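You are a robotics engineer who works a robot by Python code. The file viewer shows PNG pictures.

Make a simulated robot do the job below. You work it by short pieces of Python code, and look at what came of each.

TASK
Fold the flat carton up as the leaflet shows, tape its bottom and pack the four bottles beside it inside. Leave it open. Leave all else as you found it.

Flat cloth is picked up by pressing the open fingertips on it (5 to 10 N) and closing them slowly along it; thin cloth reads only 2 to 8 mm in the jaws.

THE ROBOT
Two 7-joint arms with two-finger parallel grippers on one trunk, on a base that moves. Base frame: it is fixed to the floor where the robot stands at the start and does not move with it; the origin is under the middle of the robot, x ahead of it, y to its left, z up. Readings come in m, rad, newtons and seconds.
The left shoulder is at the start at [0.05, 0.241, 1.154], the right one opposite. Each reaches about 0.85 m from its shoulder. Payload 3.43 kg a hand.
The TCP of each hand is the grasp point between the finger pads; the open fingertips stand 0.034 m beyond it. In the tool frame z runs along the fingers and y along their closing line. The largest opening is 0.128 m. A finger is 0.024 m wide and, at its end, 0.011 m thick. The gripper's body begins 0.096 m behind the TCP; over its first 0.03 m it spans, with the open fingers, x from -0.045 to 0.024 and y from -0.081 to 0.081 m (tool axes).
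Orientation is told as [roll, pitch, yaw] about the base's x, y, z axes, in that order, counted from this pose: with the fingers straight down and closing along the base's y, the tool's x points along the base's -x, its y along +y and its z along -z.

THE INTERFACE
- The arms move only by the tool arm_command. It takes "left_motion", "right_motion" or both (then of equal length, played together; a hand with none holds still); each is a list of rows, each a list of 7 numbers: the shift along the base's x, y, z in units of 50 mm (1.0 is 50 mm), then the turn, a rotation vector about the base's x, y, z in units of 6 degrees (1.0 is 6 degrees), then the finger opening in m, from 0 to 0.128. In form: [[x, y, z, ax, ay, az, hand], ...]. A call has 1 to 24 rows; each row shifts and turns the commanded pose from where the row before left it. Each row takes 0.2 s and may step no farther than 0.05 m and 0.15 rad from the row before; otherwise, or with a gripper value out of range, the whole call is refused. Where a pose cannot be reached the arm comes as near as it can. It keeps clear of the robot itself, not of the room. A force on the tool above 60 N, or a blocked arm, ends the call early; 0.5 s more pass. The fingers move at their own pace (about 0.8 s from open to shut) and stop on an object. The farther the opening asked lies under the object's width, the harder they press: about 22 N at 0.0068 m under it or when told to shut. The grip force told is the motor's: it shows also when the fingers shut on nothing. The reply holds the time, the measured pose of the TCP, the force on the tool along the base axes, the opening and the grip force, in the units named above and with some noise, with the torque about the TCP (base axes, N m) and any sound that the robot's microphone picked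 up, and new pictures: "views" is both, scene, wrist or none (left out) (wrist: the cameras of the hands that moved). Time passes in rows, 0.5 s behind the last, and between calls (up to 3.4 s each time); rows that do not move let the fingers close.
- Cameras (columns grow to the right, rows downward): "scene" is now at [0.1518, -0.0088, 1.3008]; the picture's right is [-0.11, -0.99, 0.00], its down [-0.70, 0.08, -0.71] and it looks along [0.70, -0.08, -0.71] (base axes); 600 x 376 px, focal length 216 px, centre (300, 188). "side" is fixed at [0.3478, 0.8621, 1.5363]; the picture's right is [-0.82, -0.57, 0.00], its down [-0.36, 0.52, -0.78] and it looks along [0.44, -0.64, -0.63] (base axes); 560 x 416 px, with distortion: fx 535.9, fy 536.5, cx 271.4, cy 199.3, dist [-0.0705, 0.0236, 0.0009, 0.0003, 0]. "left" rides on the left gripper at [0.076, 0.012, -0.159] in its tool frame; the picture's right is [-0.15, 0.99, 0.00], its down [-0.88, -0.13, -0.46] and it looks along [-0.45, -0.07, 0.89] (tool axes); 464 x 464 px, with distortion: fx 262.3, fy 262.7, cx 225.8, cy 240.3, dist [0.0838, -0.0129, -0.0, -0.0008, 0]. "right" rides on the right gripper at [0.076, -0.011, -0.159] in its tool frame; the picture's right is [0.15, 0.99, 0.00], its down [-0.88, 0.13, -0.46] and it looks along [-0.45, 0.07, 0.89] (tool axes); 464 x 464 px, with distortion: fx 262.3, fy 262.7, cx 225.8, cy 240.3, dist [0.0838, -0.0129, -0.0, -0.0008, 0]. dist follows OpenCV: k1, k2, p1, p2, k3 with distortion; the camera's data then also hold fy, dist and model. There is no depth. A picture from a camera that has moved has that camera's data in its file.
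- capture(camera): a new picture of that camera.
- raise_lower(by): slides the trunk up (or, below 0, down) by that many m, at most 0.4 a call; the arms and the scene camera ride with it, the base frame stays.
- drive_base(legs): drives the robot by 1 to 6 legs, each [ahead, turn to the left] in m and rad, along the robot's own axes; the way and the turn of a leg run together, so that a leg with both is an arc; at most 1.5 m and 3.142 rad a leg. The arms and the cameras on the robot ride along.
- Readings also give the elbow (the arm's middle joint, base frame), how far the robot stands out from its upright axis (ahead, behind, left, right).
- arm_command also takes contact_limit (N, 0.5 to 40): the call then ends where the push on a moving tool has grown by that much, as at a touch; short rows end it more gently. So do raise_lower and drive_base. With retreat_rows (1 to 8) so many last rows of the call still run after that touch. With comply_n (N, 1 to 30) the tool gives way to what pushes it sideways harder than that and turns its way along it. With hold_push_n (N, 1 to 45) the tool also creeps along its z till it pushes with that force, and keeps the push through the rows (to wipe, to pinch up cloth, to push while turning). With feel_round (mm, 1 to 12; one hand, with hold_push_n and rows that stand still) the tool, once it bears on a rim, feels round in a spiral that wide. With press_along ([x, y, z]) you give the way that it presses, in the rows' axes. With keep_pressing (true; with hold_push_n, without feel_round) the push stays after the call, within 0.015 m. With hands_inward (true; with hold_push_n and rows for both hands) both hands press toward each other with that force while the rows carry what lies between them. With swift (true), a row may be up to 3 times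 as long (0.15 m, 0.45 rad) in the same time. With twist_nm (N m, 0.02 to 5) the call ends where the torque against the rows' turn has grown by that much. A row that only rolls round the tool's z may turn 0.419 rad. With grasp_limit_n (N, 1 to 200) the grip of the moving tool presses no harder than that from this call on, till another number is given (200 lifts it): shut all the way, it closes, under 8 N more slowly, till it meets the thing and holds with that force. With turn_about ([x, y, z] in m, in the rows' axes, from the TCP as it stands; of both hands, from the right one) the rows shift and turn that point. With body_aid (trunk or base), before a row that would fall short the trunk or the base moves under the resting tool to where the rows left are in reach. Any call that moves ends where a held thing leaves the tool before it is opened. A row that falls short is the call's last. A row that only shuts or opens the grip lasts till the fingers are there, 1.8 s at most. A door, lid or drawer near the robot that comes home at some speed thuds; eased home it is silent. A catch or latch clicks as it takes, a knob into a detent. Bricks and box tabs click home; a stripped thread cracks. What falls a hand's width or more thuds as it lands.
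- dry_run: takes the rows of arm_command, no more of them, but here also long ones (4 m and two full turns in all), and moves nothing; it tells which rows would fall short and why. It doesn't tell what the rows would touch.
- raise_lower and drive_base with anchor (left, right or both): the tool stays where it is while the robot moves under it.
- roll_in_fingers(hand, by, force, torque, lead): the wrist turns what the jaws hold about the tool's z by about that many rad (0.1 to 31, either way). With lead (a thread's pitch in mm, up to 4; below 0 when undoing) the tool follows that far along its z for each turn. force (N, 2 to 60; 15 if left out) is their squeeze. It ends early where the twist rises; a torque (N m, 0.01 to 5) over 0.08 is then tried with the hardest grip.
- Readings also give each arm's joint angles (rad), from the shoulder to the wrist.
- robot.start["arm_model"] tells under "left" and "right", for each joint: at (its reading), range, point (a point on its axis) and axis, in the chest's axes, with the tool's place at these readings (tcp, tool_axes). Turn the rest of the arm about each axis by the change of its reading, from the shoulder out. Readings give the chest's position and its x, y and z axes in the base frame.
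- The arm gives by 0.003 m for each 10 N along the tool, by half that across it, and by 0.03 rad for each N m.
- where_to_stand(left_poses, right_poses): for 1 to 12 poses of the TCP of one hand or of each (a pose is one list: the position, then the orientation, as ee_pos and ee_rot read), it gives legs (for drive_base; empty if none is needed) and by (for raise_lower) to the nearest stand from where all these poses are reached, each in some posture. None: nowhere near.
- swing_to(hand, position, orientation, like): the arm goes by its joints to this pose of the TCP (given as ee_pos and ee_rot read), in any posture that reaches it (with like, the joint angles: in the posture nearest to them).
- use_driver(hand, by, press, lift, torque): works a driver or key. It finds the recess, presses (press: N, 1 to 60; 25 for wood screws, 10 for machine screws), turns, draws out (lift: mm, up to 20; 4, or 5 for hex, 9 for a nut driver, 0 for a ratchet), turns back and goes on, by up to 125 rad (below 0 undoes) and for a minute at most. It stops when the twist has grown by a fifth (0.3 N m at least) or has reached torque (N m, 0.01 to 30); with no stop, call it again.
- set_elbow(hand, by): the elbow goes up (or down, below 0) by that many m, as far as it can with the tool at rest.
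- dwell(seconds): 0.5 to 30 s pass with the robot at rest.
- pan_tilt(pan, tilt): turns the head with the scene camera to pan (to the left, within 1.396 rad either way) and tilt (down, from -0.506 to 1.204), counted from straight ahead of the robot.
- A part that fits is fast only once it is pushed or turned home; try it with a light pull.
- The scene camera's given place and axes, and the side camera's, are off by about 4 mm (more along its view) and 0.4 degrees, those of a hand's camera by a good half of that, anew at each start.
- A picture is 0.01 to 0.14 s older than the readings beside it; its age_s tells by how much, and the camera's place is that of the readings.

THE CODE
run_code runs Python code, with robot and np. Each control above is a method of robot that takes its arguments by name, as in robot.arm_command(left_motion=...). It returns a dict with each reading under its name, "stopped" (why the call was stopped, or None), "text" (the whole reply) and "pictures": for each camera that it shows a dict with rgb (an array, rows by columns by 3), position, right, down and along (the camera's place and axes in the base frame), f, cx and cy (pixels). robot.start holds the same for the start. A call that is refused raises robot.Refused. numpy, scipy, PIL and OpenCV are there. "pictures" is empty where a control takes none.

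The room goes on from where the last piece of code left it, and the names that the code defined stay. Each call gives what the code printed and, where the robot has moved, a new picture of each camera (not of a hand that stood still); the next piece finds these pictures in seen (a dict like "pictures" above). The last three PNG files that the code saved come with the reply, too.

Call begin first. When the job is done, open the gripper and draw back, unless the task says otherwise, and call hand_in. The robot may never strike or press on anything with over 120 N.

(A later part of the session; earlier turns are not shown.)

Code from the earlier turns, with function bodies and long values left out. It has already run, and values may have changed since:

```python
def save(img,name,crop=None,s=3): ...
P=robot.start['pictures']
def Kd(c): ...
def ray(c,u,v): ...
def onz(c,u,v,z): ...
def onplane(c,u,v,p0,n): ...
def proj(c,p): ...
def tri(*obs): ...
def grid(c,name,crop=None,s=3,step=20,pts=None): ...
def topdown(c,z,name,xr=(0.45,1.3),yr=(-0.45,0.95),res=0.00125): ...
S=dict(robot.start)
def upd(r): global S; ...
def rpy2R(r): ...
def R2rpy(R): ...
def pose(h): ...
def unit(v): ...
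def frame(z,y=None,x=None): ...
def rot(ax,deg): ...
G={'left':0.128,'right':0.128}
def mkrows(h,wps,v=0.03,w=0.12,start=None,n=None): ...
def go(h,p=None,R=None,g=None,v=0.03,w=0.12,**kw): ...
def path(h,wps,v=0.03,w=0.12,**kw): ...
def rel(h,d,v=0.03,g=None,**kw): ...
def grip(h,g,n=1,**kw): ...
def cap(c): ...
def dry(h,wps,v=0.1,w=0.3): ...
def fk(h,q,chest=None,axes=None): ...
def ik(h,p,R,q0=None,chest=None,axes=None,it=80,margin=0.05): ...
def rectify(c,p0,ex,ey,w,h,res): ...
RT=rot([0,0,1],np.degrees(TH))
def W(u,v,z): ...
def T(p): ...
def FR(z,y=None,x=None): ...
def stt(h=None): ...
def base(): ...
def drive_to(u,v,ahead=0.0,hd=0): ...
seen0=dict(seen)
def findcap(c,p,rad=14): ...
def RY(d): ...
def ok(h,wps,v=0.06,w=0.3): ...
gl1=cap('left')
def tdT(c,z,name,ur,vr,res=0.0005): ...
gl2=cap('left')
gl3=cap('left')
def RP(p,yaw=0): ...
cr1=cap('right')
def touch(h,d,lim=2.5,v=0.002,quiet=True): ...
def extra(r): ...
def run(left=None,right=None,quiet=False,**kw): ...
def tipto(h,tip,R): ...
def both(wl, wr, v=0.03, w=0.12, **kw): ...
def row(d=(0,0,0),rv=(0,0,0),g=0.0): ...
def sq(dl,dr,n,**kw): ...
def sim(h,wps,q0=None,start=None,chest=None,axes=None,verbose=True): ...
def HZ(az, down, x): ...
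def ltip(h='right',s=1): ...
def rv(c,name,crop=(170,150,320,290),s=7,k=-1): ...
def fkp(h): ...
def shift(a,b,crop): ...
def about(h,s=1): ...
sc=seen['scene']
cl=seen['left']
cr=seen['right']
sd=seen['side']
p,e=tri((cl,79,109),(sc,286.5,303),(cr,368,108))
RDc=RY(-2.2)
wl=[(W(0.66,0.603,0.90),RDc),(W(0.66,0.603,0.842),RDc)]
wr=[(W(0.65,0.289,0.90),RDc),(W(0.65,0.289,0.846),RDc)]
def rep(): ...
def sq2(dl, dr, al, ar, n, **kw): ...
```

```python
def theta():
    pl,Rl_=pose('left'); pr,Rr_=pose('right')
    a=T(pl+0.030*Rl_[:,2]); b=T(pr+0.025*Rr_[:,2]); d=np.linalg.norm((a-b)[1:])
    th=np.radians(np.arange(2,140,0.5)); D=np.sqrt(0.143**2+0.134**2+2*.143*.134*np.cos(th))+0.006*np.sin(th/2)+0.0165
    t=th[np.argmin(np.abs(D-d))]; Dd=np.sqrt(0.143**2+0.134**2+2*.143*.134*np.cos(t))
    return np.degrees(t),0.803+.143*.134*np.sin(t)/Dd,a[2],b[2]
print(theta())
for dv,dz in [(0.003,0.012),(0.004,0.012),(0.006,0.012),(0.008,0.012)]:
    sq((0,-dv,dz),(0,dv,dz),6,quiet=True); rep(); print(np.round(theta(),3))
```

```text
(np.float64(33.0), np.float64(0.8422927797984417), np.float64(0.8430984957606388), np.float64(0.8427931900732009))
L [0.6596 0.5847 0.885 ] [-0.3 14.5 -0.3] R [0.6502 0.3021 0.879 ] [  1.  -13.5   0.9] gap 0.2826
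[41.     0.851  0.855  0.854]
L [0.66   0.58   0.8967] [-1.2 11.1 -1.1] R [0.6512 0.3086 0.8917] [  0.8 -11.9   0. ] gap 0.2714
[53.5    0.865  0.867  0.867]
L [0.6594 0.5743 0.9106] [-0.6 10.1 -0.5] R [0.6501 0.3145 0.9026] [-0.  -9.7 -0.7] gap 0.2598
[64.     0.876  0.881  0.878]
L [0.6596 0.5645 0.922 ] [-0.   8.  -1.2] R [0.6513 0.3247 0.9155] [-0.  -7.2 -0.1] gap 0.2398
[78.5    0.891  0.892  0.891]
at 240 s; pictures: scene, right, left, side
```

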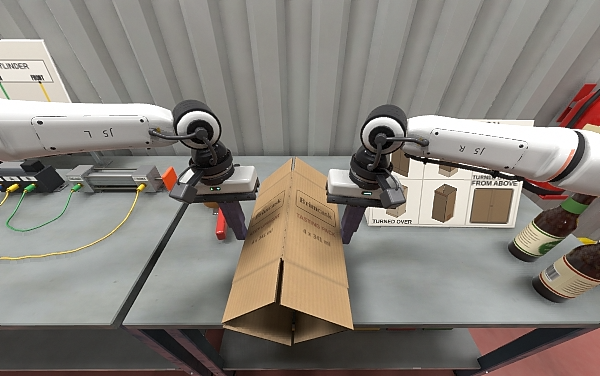

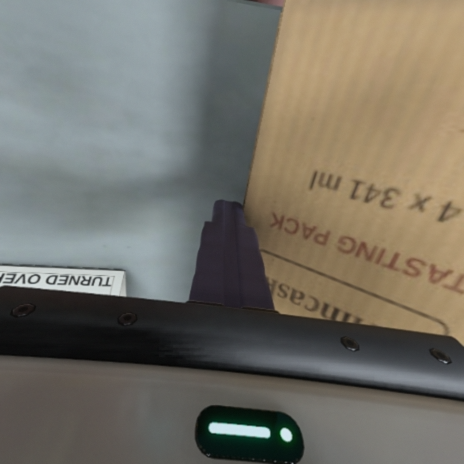

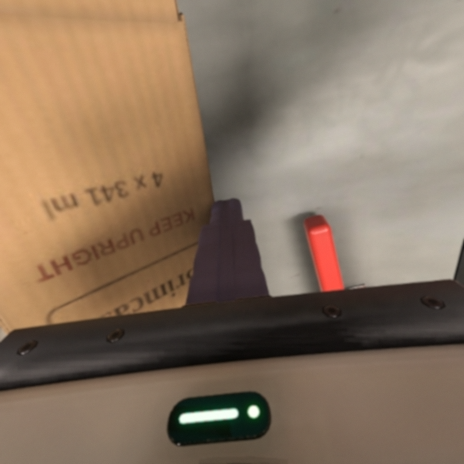

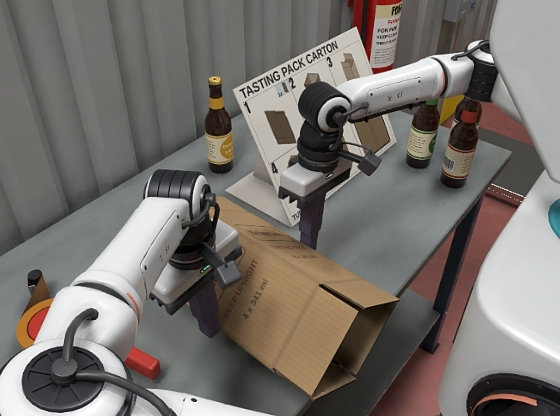

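```python
sc=seen['scene']
pts=[T(onplane(sc,u,v,W(0.464,0.45,0),W(1,-0.038,0))) for u,v in [(222.5,323),(280,305),(354,329),(292,346)]]
print(np.array(pts))
def ang(pts):
    d1=np.linalg.norm(pts[0]-pts[2]); d2=np.linalg.norm(pts[1]-pts[3]); return d1,d2,np.degrees(2*np.arctan2(d2,d1))
print(ang(pts))
for dv,dz,a in [(0.009,0.010,1),(0.009,0.008,1),(0.005,0.004,1)]:
    sq2((0,-dv,dz),(0,dv,dz),-a,a,6,quiet=True); rep(); print(np.round(theta(),3))
```

```text
[[0.4677 0.5484 0.9202]
 [0.4642 0.456  0.9948]
 [0.4602 0.3488 0.918 ]
 [0.4638 0.4447 0.8165]]
(np.float64(0.19983153133309978), np.float64(0.17861024207415532), np.float64(83.58095032158879))
L [0.6615 0.5553 0.9319] [-0.1  6.  -0.8] R [0.6508 0.3341 0.9249] [ 0.7 -5.9  0.1] gap 0.2213
[91.     0.902  0.902  0.9  ]
L [0.6603 0.5466 0.9409] [-1.1  5.1 -0.6] R [0.6491 0.3416 0.9338] [ 0.5 -4.5 -0.1] gap 0.2051
[101.      0.91    0.911   0.909]
L [0.6589 0.5415 0.9445] [-0.8  5.8 -0.1] R [0.65   0.3486 0.9384] [ 0.2 -4.   0.1] gap 0.1929
[108.      0.915   0.915   0.914]
at 245 s; pictures: scene, right, left, side
```

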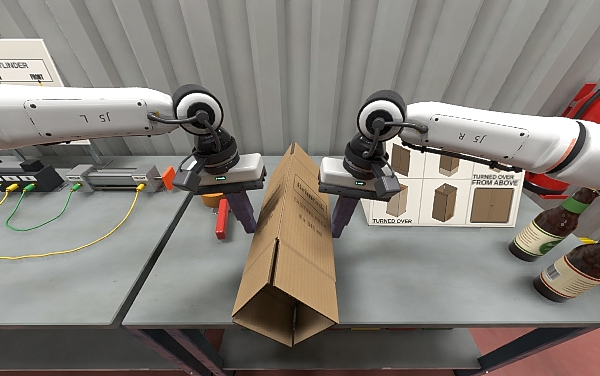

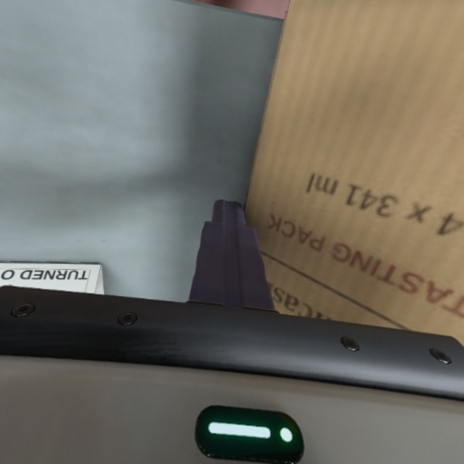

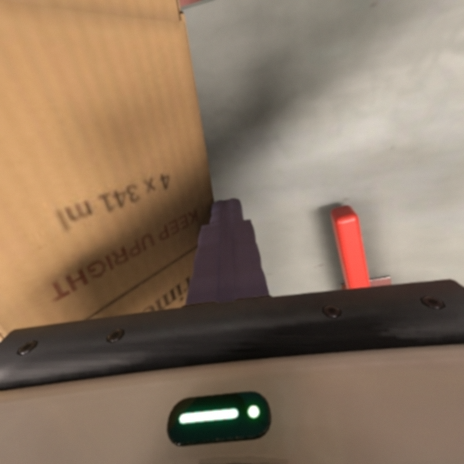

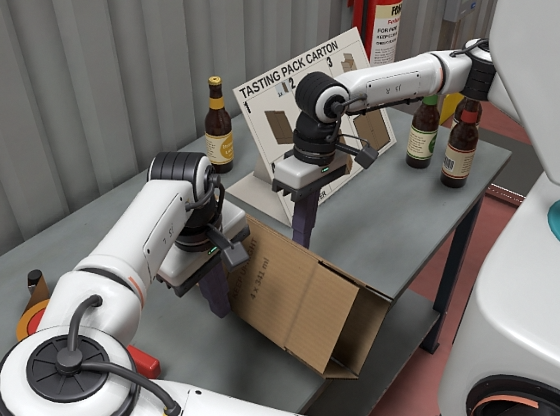

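```python
sc=seen['scene']; sd=seen['side']
grid(sc,'a.png',(215,265,355,360),6,10); grid(sd,'b.png',(270,245,410,390),5,10)
pts=[]
for a,b in [((232,316),(322,374)),((268,286),(359,287)),((336,323),(390,303)),((292,346),(358,377))]:
    p,e=tri((sc,*a),(sd,*b)); pts.append(T(p)); print(T(p),e)
print(ang(pts))
```

```text
[0.4772 0.5357 0.9206] [0.0005 0.0005]
[0.4741 0.4687 1.031 ] [0.003 0.003]
[0.4667 0.376  0.9231] [0.0007 0.0007]
[0.4651 0.4449 0.8143] [0.0012 0.0012]
(np.float64(0.1601491358690558), np.float64(0.2181848328333507), np.float64(107.44216064883827))
at 245 s; pictures: a.png, b.png
```

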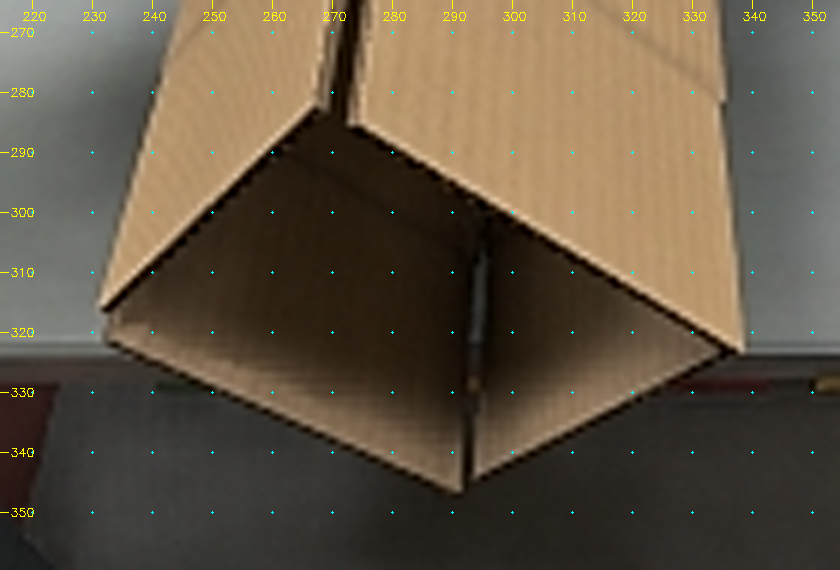

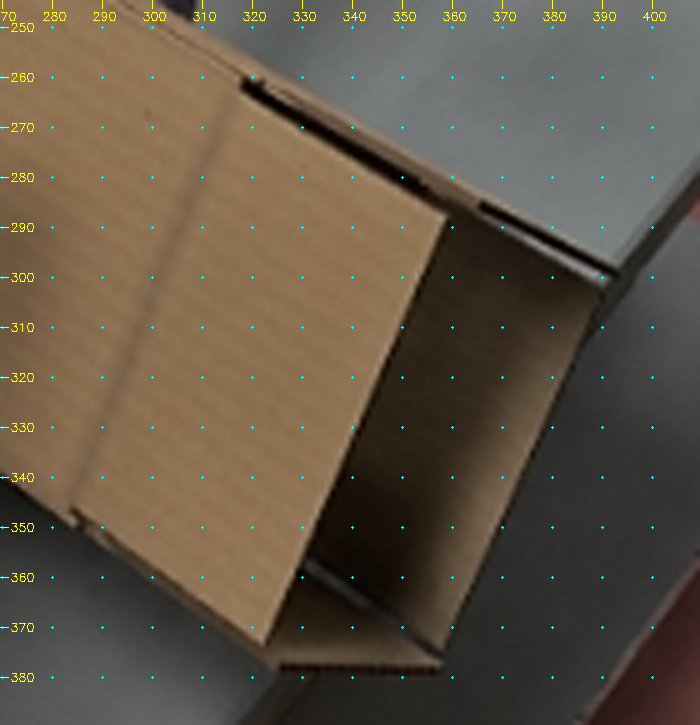

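```python
sq((0,0.037,-0.038),(0,0.003,0.004),12,quiet=True); rep()
sq((0,0.008,-0.02),(0,-0.015,0.01),8,quiet=True); rep()
sq((0,0.012,-0.032),(0,-0.015,0.03),12,quiet=True); rep()
sq((0,0.012,0),(0,0,0.03),8,quiet=True); rep()
```

```text
L [0.6573 0.5779 0.9061] [-0.3  1.9 -1.1] R [0.6519 0.3514 0.9415] [ 0.5 -1.5 -0.4] gap 0.2265
L [0.6593 0.5848 0.8855] [-0.   0.1  0.1] R [0.6496 0.3365 0.9495] [0.3 0.3 0.2] gap 0.2483
L [0.6593 0.5964 0.8546] [-0.3 -0.1 -0.4] R [0.6496 0.3211 0.9809] [0.6 0.4 0.3] gap 0.2753
L [0.6585 0.6087 0.8538] [ 0.2 -0.2 -0.4] R [0.6488 0.3211 1.0099] [-0.2  0.1 -1.2] gap 0.2876
at 255 s; pictures: scene, right, left, side
```

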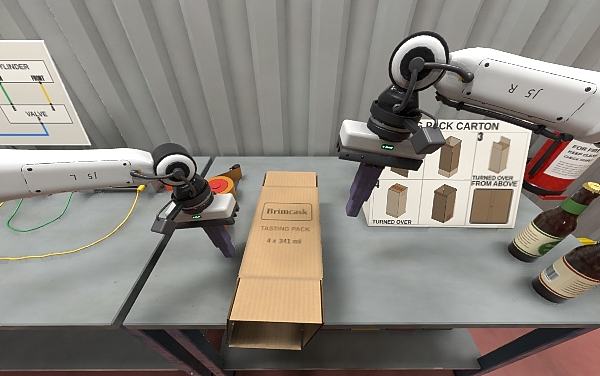

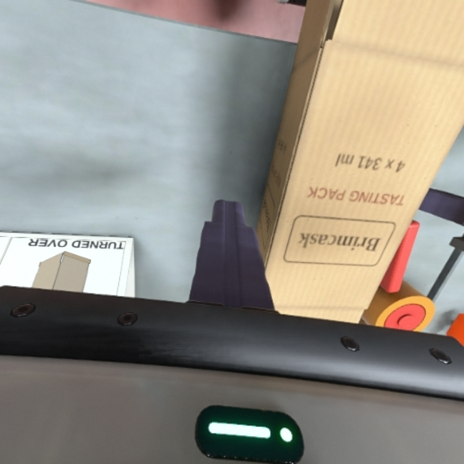

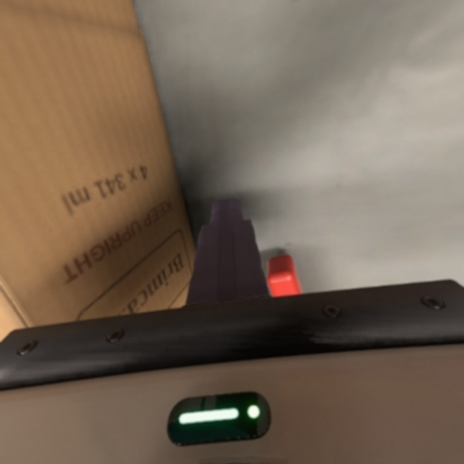

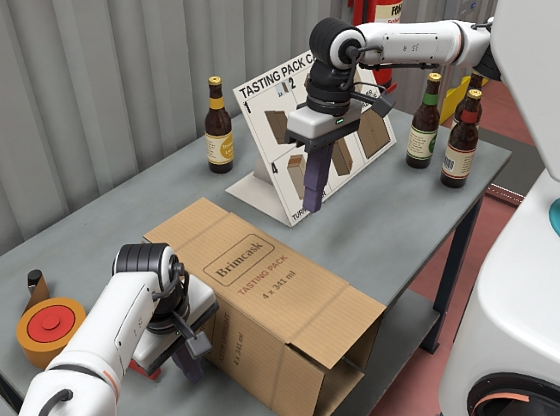

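```python
rel('left',W(0,0.02,0.2),quiet=True)
sc=cap('scene'); sd=cap('side')
grid(sc,'a.png',(210,265,340,360),6,10)
pts=[]
for a,b in [((227,319),(331,369)),((323,322),(388,306)),((301,349),(364,374)),((238,277),(287,343)),((322,279),(346,283))]:
    p,e=tri((sc,*a),(sd,*b)); pts.append(T(p)); print(T(p),e)
print(T(onz(sc,226.5,346,0.803)),T(onz(sc,301,349,0.803)),T(onz(sc,266,171,0.94)),T(onz(sc,317,172,0.94)))
```

```text
[0.4654 0.536  0.9442] [0. 0.]
[0.462  0.3968 0.9404] [0.0005 0.0005]
[0.4634 0.4283 0.8043] [0.001 0.001]
[0.5345 0.5361 0.9371] [0.0017 0.0017]
[0.5336 0.3919 0.9323] [0.0021 0.0021]
[0.4674 0.5681 0.803 ] [0.4626 0.4283 0.803 ] [0.8386 0.5242 0.94  ] [0.8337 0.3826 0.94  ]
at 257 s; pictures: scene, left, side, a.png
```

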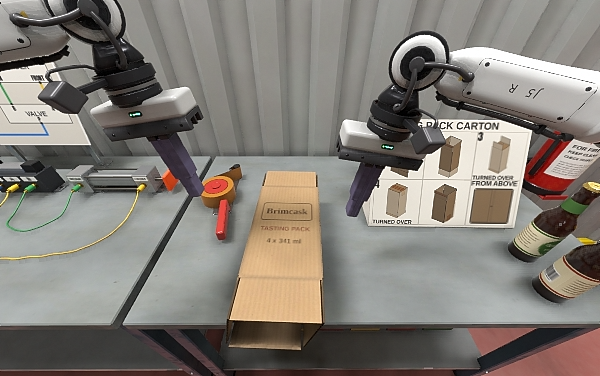

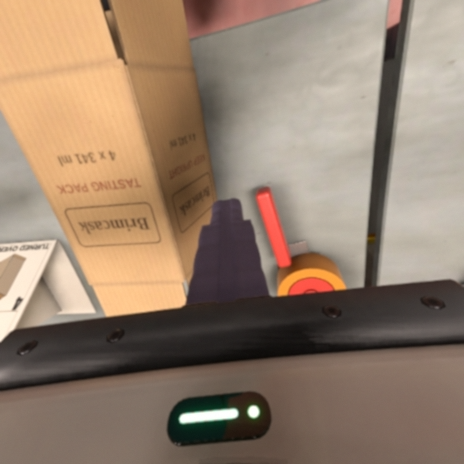

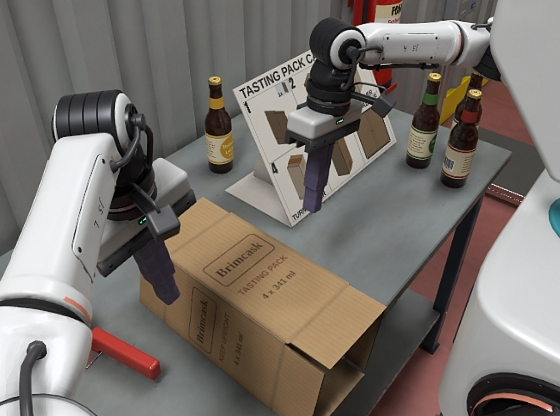

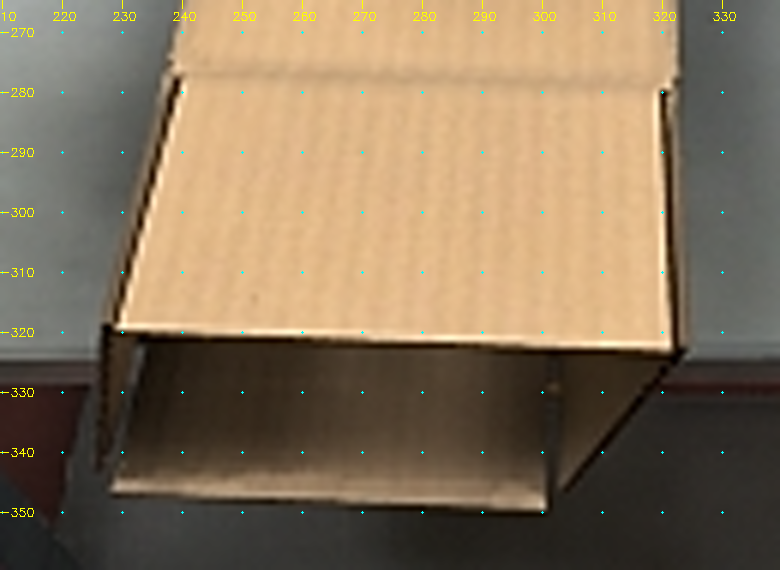

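```python
go('left',W(0.60,0.76,1.10),RY(0),quiet=True)
path('right',[(W(0.66,0.40,1.03),RDc),(W(0.66,0.438,1.0),RDc),(W(0.66,0.438,0.982),RDc)],quiet=True)
tp=touch('right',[0,0,-0.02],lim=2)
def arcrows(t0,t1,n,dz=0):
    ts=np.radians(np.linspace(t0,t1,n+1)); s=-0.134*np.cos(ts); z=0.134*np.sin(ts)
    return [row((0.038*(s[i+1]-s[i]),s[i+1]-s[i],z[i+1]-z[i]+dz/n),g=0) for i in range(n)]
run(right=[row()]*6+arcrows(76.5,100,14)+[row()]*3,hold_push_n=13)
sc=cap('scene'); print(T(onz(sc,226.5,346,0.803)))
```

```text
STOP 0 stopped in row 8 (right hand): the force on the tool changed by as much as was asked; the commanded 
tip [0.6618 0.4379 0.9371] F [ 0.5 -0.5  0.8] hit
right uvz [0.6641 0.495  0.972 ] z [ 0.002  0.002 -1.   ] y [0.034 0.999 0.002] F [-0.1  0.5 13.3] T [0.02 0.03 0.02] w 0.0 gf 17.8 q [ 1.74 -0.03 -1.58  1.2  -1.4   1.61 -1.87]
[0.4671 0.5683 0.803 ]
at 267 s; pictures: scene, right, left, side
```

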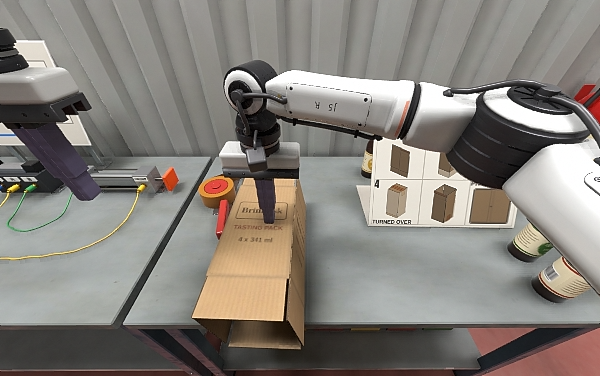

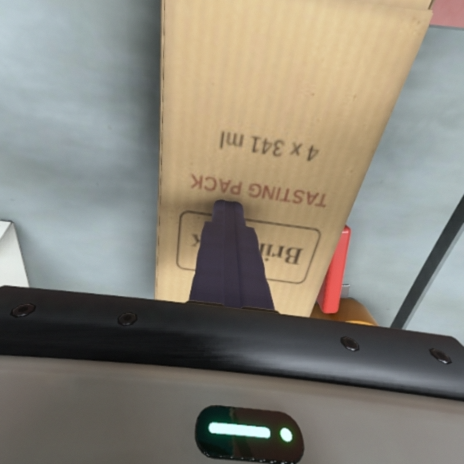

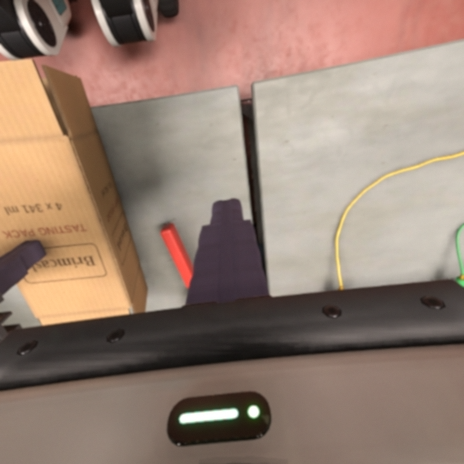

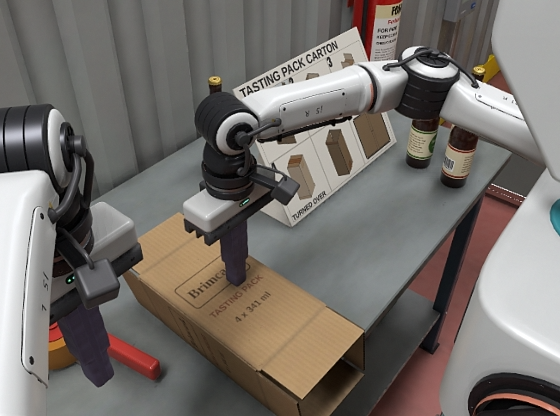

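```python
run(right=arcrows(100,122,14)+[row()]*6,hold_push_n=9)
run(right=arcrows(122,104,10,dz=0.001)+[row()]*3)
run(right=arcrows(104,92,8,dz=0.003)+[row()]*3)
rel('right',[0,0,0.08],v=0.01,quiet=True)
sc=cap('scene'); grid(sc,'a.png',(195,265,340,360),6,10)
```

```text
right uvz [0.666  0.5435 0.9535] z [ 0.002  0.002 -1.   ] y [0.034 0.999 0.002] F [-0.8  0.6  7.5] T [-0.    0.04 -0.03] w 0.0 gf 17.0 q [ 1.71 -0.2  -1.61  1.   -1.42  1.59 -1.91]
right uvz [0.6637 0.5034 0.9706] z [ 0.     0.002 -1.   ] y [0.034 0.999 0.002] F [-1.   1.9  7.4] T [0.04 0.03 0.01] w 0.0 gf 17.8 q [ 1.74 -0.06 -1.58  1.17 -1.41  1.61 -1.88]
right uvz [0.6628 0.4747 0.9752] z [ 0.002  0.001 -1.   ] y [0.034 0.999 0.001] F [ 2.6 -0.1  4.2] T [ 0.01 -0.04  0.  ] w 0.0 gf 17.0 q [ 1.75  0.04 -1.58  1.28 -1.4   1.62 -1.87]
at 278 s; pictures: scene, right, side, a.png
```

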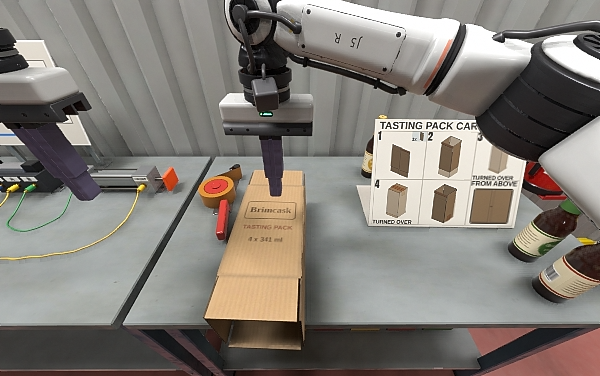

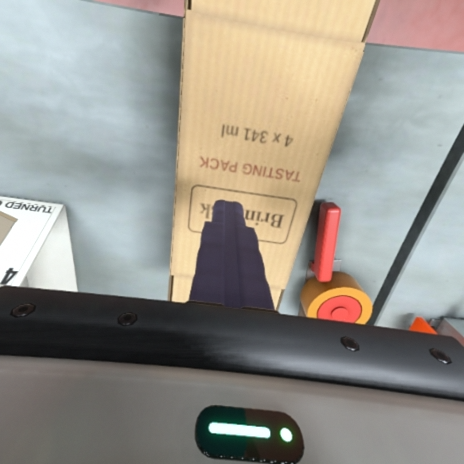

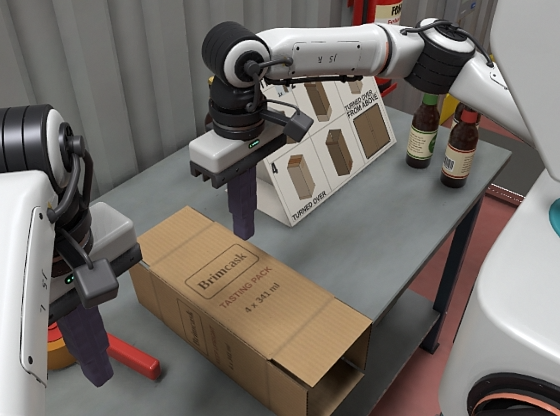

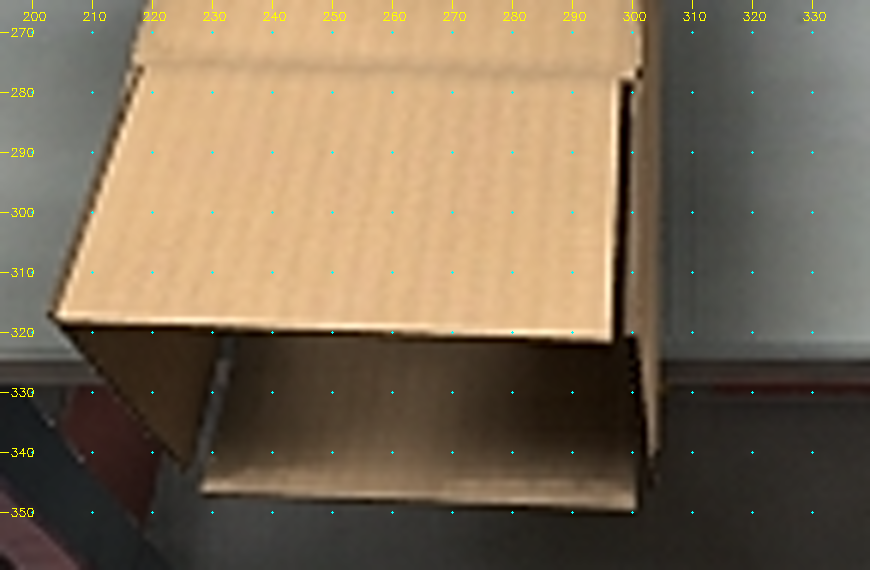

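```python
pl=lambda u,v: T(onplane(sc,u,v,W(0.464,0.45,0),W(1,-0.035,0)))
print(pl(204.5,318),pl(296.5,321),pl(228,346.3),pl(300.7,349.3))
# gun measurements
sd0=P['side']
p,e=tri((gl1,199,165),(gl3,217,234),(sd0,34.5,274.5)); print('roller top',T(p),e); ROLLER=T(p)
p,e=tri((gl1,223,29),(gl3,295,183),(sd0,51,322)); print('hub top',T(p),e)
tdT(gl2,0.845,'a.png',(0.70,0.86),(0.60,0.72),0.00025)
c=seen0['left']; 
tdT(cr1,0.845,'b.png',(0.68,0.86),(0.60,0.72),0.00025)
```

```text
[0.4682 0.571  0.9399] [0.4635 0.4353 0.9418] [0.4681 0.5666 0.7985] [0.4633 0.4289 0.7984]
roller top [0.9997 0.6544 0.8513] [0.0018 0.0014 0.0028]
hub top [0.8832 0.6964 0.857 ] [0.0019 0.0013 0.0015]
at 278 s; pictures: a.png, b.png
```

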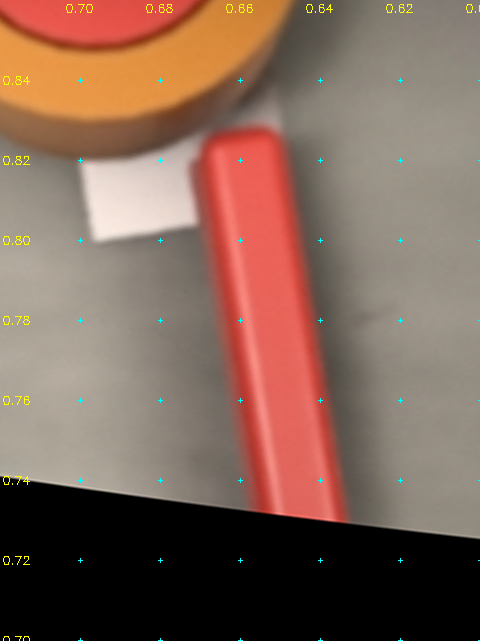

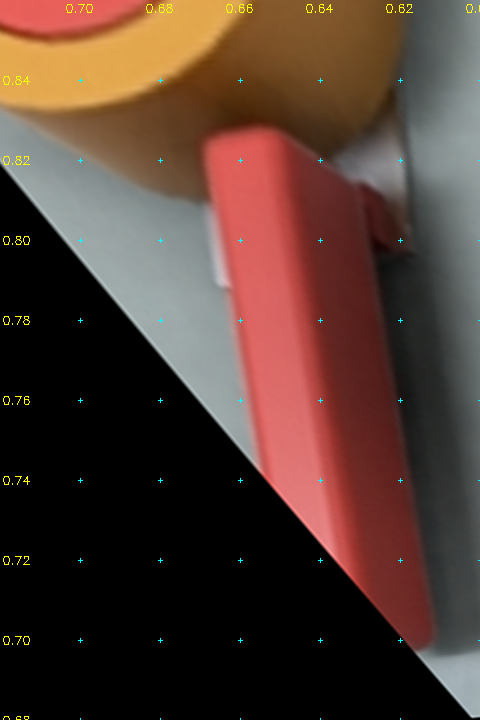

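```python
path('right',[(W(0.652,0.496,1.0),RDc,0.09),(W(0.652,0.496,0.984),RDc)],quiet=True)
tp=touch('right',[0,0,-0.02],lim=2)
g=0.09
run(right=[row(g=g)]*4+[row((-0.0065,0,0),g=g)]*8,hold_push_n=5,quiet=True)
run(right=[row((0,-0.001,0),(0,0,-4.4),g=g)]*20+[row(g=g)]*2,hold_push_n=5)
rel('right',[0,0,0.08],v=0.02)
```

```text
STOP 0 stopped in row 6 (right hand): the force on the tool changed by as much as was asked; the commanded 
tip [0.6549 0.4978 0.9413] F [ 0.3 -0.6  0.2] hit
right uvz [0.6017 0.4753 0.9745] z [-0.    -0.001 -1.   ] y [ 1.    -0.003  0.   ] F [-0.1  0.2  3.4] T [0.01 0.03 0.1 ] w 0.0899 gf 0.1 q [ 1.82  0.09 -1.63  1.54 -1.32  1.55 -0.13]
right uvz [0.6006 0.4774 1.0525] z [ 0.  0. -1.] y [ 1.    -0.006  0.   ] F [ 0.1 -0.2  0. ] T [ 0.02 -0.01 -0.02] w 0.09 gf 0.0 q [ 1.93  0.07 -1.53  1.44 -1.22  1.68 -0.17]
at 289 s; pictures: scene, right, side
```

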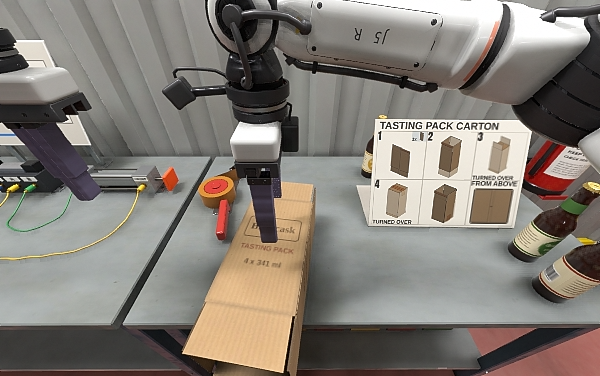

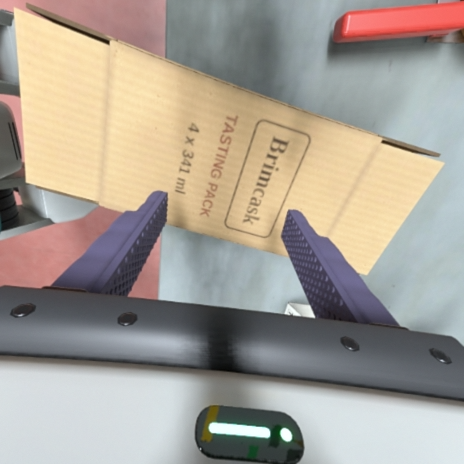

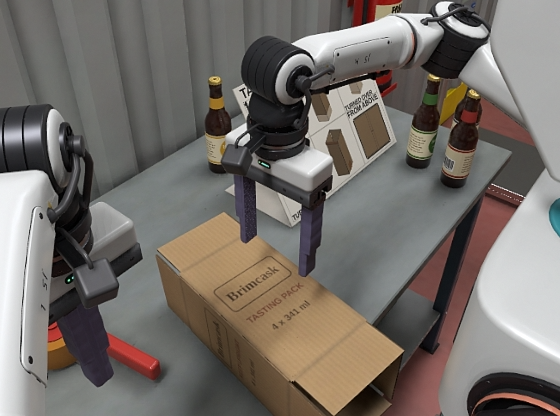

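```python
c=seen['right']
pts=np.array([T(onz(c,u,v,0.94)) for u,v in [(16,9),(26,181),(444,162),(367,274),(111,41),(99,205),(383,137)]]); print(pts)
sc=seen['scene']; print(T(onz(sc,183,353,0.94)),T(onz(sc,282,373,0.94)),T(onz(sc,314,184,0.94)))
```

```text
[[0.4227 0.5871 0.94  ]
 [0.4005 0.4526 0.94  ]
 [0.804  0.5288 0.94  ]
 [0.7837 0.3942 0.94  ]
 [0.4907 0.5804 0.94  ]
 [0.4679 0.4377 0.94  ]
 [0.7384 0.5437 0.94  ]]
[0.4264 0.5852 0.94  ] [0.4058 0.4527 0.94  ] [0.7815 0.3936 0.94  ]
at 289 s; pictures: none, as the robot has not moved
```

```python
def en(phi):
    a=np.radians(phi); return np.array([np.cos(a),np.sin(a),0]),np.array([-np.sin(a),np.cos(a),0])
cc=np.array([0.603,0.491,0.0])
def far(phi,z=0.95,off=0.0855,c=None):
    e,n=en(phi); return W(*((cc if c is None else c)+0.10*e+off*n+[0,0,z]))
def near(phi,z=0.95,off=0.0855,c=None):
    e,n=en(phi); return W(*((cc if c is None else c)-0.09*e-off*n+[0,0,z]))
wl=[(W(0.68,0.70,1.08),RY(10),0.0),(far(-8.7,1.03,0.10),RY(10)),(far(-8.7,0.95,0.10),RY(10))]
wr=[(W(0.54,0.38,1.06),RY(-30),0.0),(near(-8.7,1.03,0.10),RY(-9)),(near(-8.7,0.95,0.10),RY(-9))]
wl2=[(far(a),RY(10+(a+8.7)*0.7)) for a in (-8.7,-18,-28,-38,-47)]
wr2=[(near(a),RY(a)) for a in (-8.7,-18,-28,-38,-47)]
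both(wl+wl2,wr+wr2,v=0.06,w=0.3,dry=True)
both(wl,wr)
both(wl2,wr2,v=0.006,contact_limit=5)
```

```text
every row is in reach 14
left uvz [0.7192 0.5722 0.9483] z [-0.003 -0.002 -1.   ] y [-0.169  0.986 -0.002] F [ 0.1 -0.9 -1.3] T [-0.01 -0.03  0.01] w 0.0 gf 17.1 q [ 1.87  0.47 -1.88  1.42 -1.27  1.44 -2.08]
right uvz [0.5009 0.4042 0.9488] z [ 0.005 -0.001 -1.   ] y [0.158 0.987 0.   ] F [-0.3  1.  -0.5] T [-0.04  0.02  0.01] w 0.0001 gf 16.7 q [ 1.72  0.33 -1.54  2.1  -1.42  1.57 -1.22]
left uvz [0.7305 0.4766 0.95  ] z [ 0.002 -0.002 -1.   ] y [ 0.281  0.96  -0.001] F [-0.   1.3  0.1] T [ 0.02 -0.01 -0.02] w 0.0 gf 17.7 q [ 1.82  0.19 -1.83  1.19 -1.26  1.47 -2.47]
right uvz [0.479  0.4996 0.9524] z [-0.005  0.002 -1.   ] y [ 0.729  0.685 -0.002] F [-0.5 -0.6  0.3] T [-0.01 -0.01  0.02] w 0.0001 gf 16.8 q [ 1.78  0.01 -1.57  1.87 -1.37  1.51 -0.47]
at 299 s; pictures: scene, right, left, side
```

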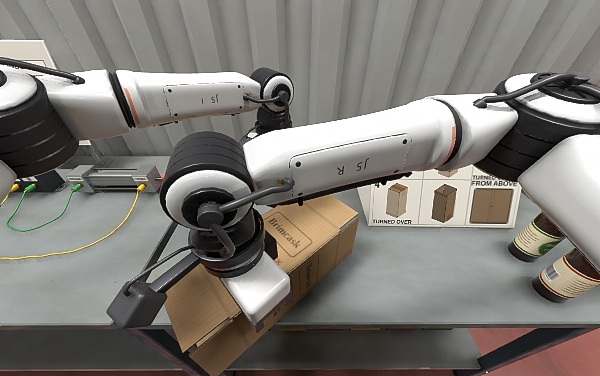

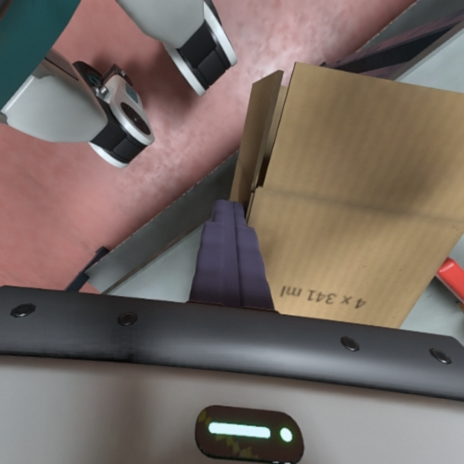

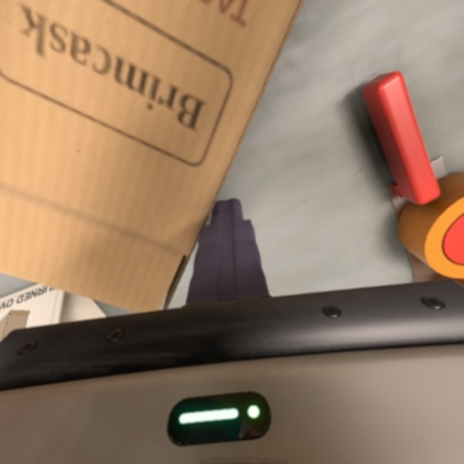

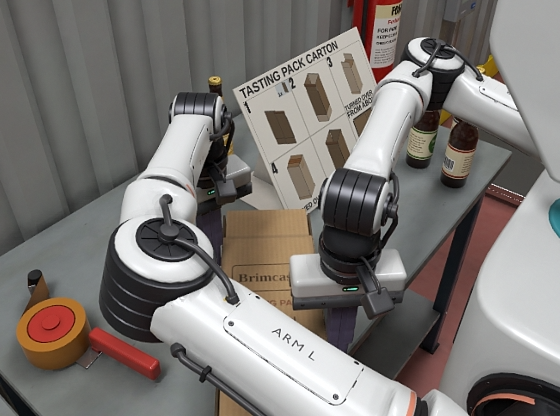

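```python
wl=[(far(-47,0.95,0.10),None),(far(-47,1.05,0.10),None),(W(0.66,0.74,1.08),RY(20))]
wr=[(near(-47,0.95,0.10),None),(near(-47,1.05,0.10),None),(W(0.58,0.22,1.10),RY(-30))]
both(wl,wr,quiet=True)
sc=cap('scene'); tdT(sc,0.941,'a.png',(0.38,0.88),(0.2,0.75),0.0006)
```

```text
at 302 s; pictures: scene, right, left, side, a.png
```

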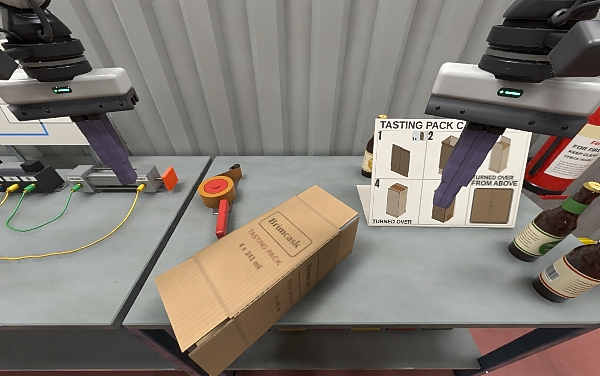

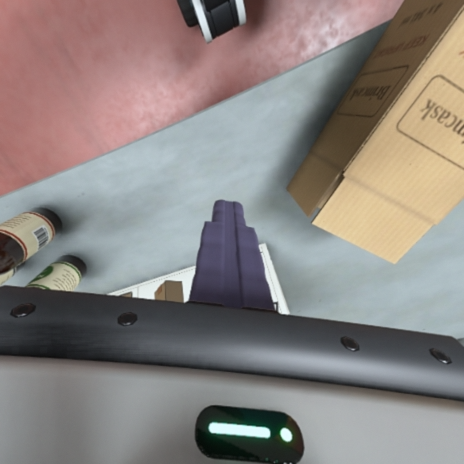

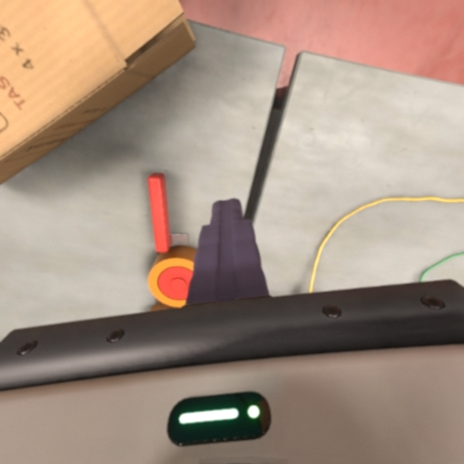

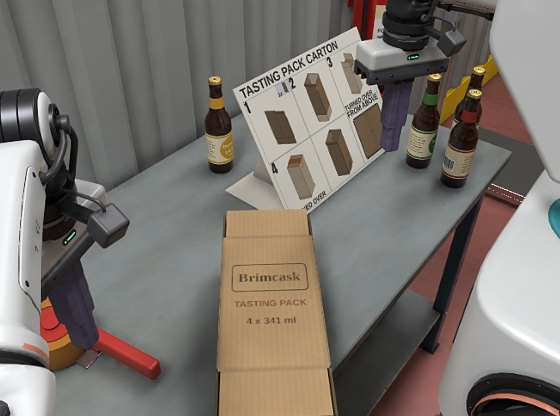

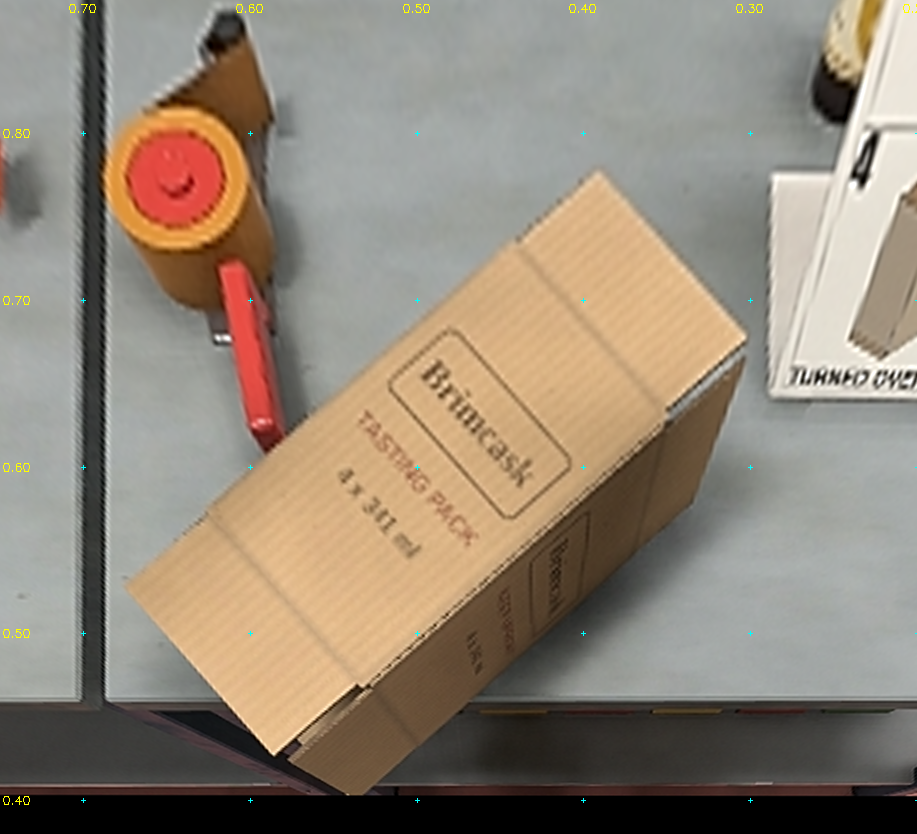

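```python
cc=np.array([0.6025,0.488,0.0])
wl=[(W(0.52,0.60,1.06),RY(20)),(near(-48.5,1.03,0.10),RY(20)),(near(-48.5,0.95,0.10),RY(20))]
wr=[(W(0.68,0.36,1.06),RY(-30)),(far(-48.5,1.03,0.10),RY(-40)),(far(-48.5,0.95,0.10),RY(-40))]
aa=(-48.5,-59,-70,-80,-89)
wl2=[(near(a,off=0.087),RY(20+(a+48.5)*0.5)) for a in aa]
wr2=[(far(a,off=0.087),RY(a+8)) for a in aa]
both(wl+wl2,wr+wr2,v=0.06,w=0.3,dry=True)
both(wl,wr)
both(wl2,wr2,v=0.006,contact_limit=5)
both([(near(-89,0.95,0.10),None),(near(-89,1.05,0.10),None),(W(0.62,0.78,1.08),RY(20))],[(far(-89,0.95,0.10),None),(far(-89,1.05,0.10),None),(W(0.62,0.22,1.08),RY(-90))],quiet=True)
sc=cap('scene'); tdT(sc,0.941,'a.png',(0.45,0.78),(0.2,0.75),0.0006)
```

```text
every row is in reach 14
left uvz [0.4659 0.4883 0.9488] z [-0.003 -0.001 -1.   ] y [-0.342  0.94  -0.   ] F [-0.4  0.8  0.6] T [-0.01 -0.    0.01] w 0.0 gf 17.4 q [ 2.13  0.39 -1.88  2.27 -1.2   1.19 -1.06]
right uvz [0.7452 0.481  0.9461] z [ 0.006  0.004 -1.   ] y [0.639 0.77  0.007] F [0. 0. 0.] T [-0.02 -0.02  0.03] w 0.0001 gf 15.9 q [ 1.71 -0.16 -1.7   0.76 -1.36  1.56 -1.55]
left uvz [0.516  0.5797 0.9513] z [-0.005 -0.003 -1.   ] y [-0.006  1.    -0.003] F [-0.5  0.6  0. ] T [-0.    0.01  0.01] w 0.0 gf 17.7 q [ 2.1   0.74 -1.94  2.27 -1.26  1.33 -1.72]
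right uvz [0.6901 0.3901 0.9528] z [-0.001  0.003 -1.   ] y [ 0.987  0.16  -0.001] F [ 0.8 -0.4 -0.1] T [-0.03 -0.    0.02] w 0.0001 gf 16.3 q [ 1.82  0.25 -1.76  1.39 -1.31  1.48 -0.62]
at 314 s; pictures: scene, right, left, side, a.png
```

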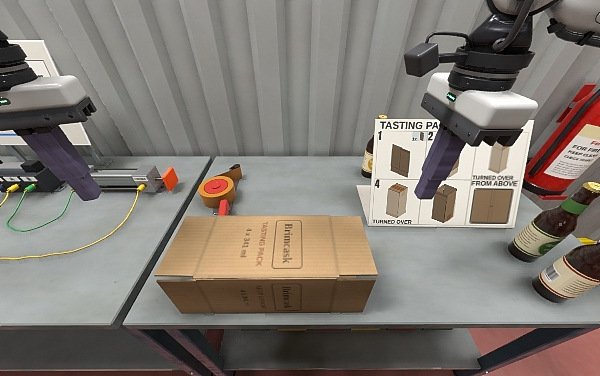

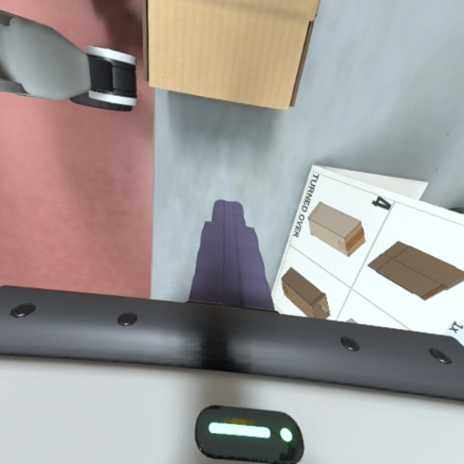

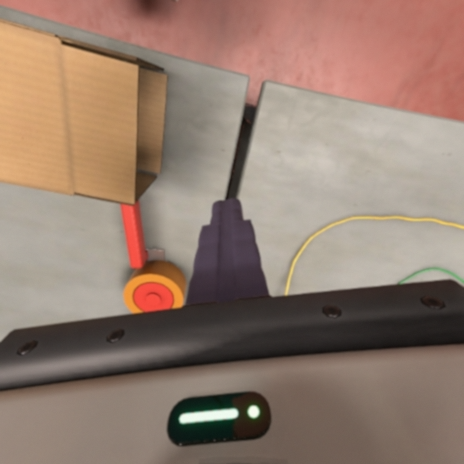

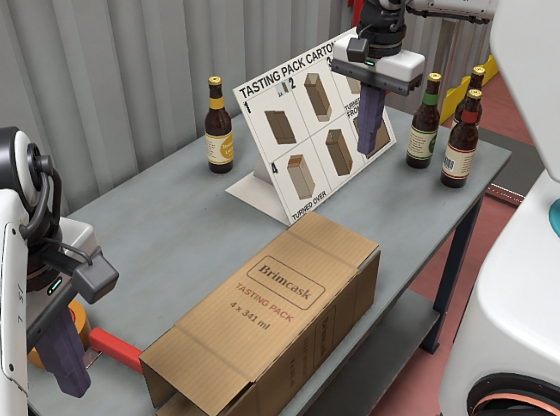

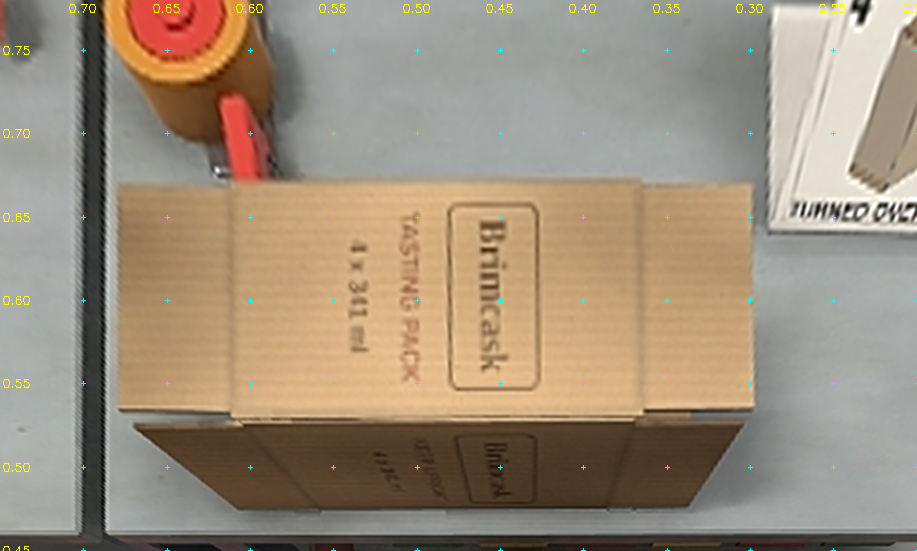

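```python
Rn=HZ(90,0,[-1,0,0]); Rf=HZ(90,0,[1,0,0])
for Rx in (Rn,Rf):
    wp=[(W(0.60,0.24,1.04),HZ(90,45,[0,0,1]),0.03),(W(0.602,0.25,0.99),Rx),(W(0.602,0.25,0.94),Rx),(W(0.602,0.386,0.94),Rx),(W(0.602,0.36,1.07),Rx)]
    sim('right',wp); ok('right',wp)
```

```text
[ 1.74  1.24 -1.55  1.92 -0.83  1.23 -0.95] err 0.000 elbow [ 0.36 -0.1   1.16] wrist [0.6  0.07 1.21]
[ 0.25  0.87 -0.21  1.72 -0.71  1.32 -2.95] err 0.000 elbow [ 0.31 -0.05  0.95] wrist [0.6  0.01 0.99]
[ 0.18  0.65 -0.06  1.63 -0.92  1.49 -2.95] err 0.000 elbow [0.3 0.  0.9] wrist [0.6  0.01 0.94]
[ 0.24  0.47 -0.29  1.79 -1.15  1.22 -2.83] err 0.000 elbow [0.33 0.05 0.87] wrist [0.6  0.15 0.94]
[ 0.43  0.58 -0.21  1.96 -1.08  1.2  -2.48] err 0.000 elbow [0.37 0.02 0.91] wrist [0.6  0.12 1.07]
every row is in reach
[ 1.74  1.24 -1.55  1.92 -0.83  1.23 -0.95] err 0.000 elbow [ 0.36 -0.1   1.16] wrist [0.6  0.07 1.21]
[ 1.32  1.26 -1.74  1.72  0.06  1.11 -0.44] err 0.000 elbow [ 0.35 -0.1   1.11] wrist [0.6  0.01 0.99]
[ 1.22  1.19 -1.77  1.63  0.08  1.14 -0.57] err 0.000 elbow [ 0.36 -0.09  1.09] wrist [0.6  0.01 0.94]
[ 1.2   0.96 -1.74  1.79  0.14  0.76 -0.61] err 0.000 elbow [ 0.42 -0.05  1.06] wrist [0.6  0.15 0.94]
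[ 1.52  1.13 -1.73  1.96  0.1   0.75 -0.28] err 0.000 elbow [ 0.39 -0.08  1.13] wrist [0.6  0.12 1.07]
every row is in reach
at 314 s; pictures: scene, side
```

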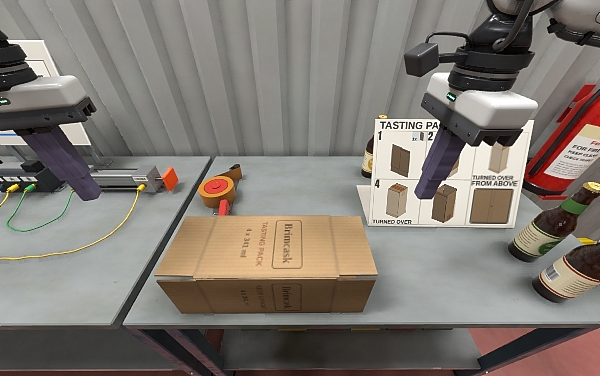

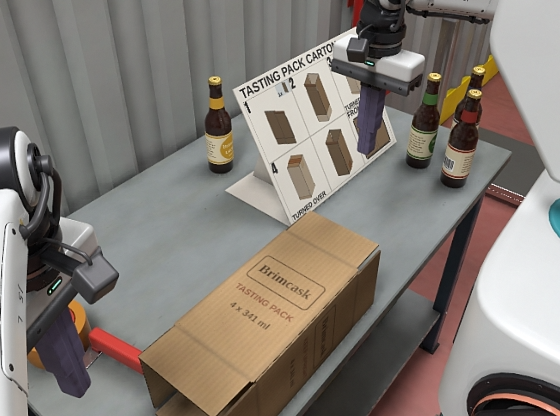

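```python
wp=[(W(0.602,0.25,1.05),HZ(90,55,[0.6,0.5,0.5]),0.06),(W(0.602,0.255,1.02),HZ(90,35,[1,0,0])),(W(0.602,0.255,0.955),HZ(90,30,[1,0,0])),(W(0.602,0.305,0.945),HZ(90,14,[1,0,0]))]
sim('right',wp)
if ok('right',wp):
    path('right',wp[:2],w=0.1); print(T(S['right_elbow']))
    path('right',wp[2:],v=0.012,w=0.06); print(T(S['right_elbow']))
```

```text
[ 1.92  1.13 -1.65  1.92 -0.92  1.3  -0.08] err 0.000 elbow [ 0.38 -0.08  1.19] wrist [0.6  0.11 1.24]
[ 1.77  1.27 -1.75  1.92 -0.66  1.05  0.4 ] err 0.000 elbow [ 0.35 -0.1   1.16] wrist [0.6  0.06 1.16]
[ 1.58  1.27 -1.8   1.88 -0.56  0.94  0.13] err 0.000 elbow [ 0.35 -0.1   1.14] wrist [0.6  0.05 1.07]
[ 1.34  1.18 -1.73  1.84 -0.23  0.84 -0.23] err 0.000 elbow [ 0.37 -0.09  1.1 ] wrist [0.6  0.08 1.  ]
every row is in reach
right uvz [0.6014 0.2573 1.0182] z [ 0.003  0.819 -0.574] y [-0.002 -0.574 -0.819] F [ 0.2 -0.4  0.6] T [-0.    0.01 -0.02] w 0.0595 gf 0.0 q [ 1.77  1.27 -1.75  1.93 -0.66  1.04  0.4 ]
[ 0.3496 -0.1009  1.1586]
right uvz [0.6022 0.3041 0.9472] z [ 0.002  0.97  -0.243] y [-0.006 -0.243 -0.97 ] F [-0.3 -0.1  0.4] T [-0.01 -0.03 -0.01] w 0.0595 gf 0.1 q [ 1.31  1.18 -1.69  1.84 -0.25  0.84 -0.21]
[ 0.3709 -0.0888  1.1026]
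at 321 s; pictures: scene, right, side
```

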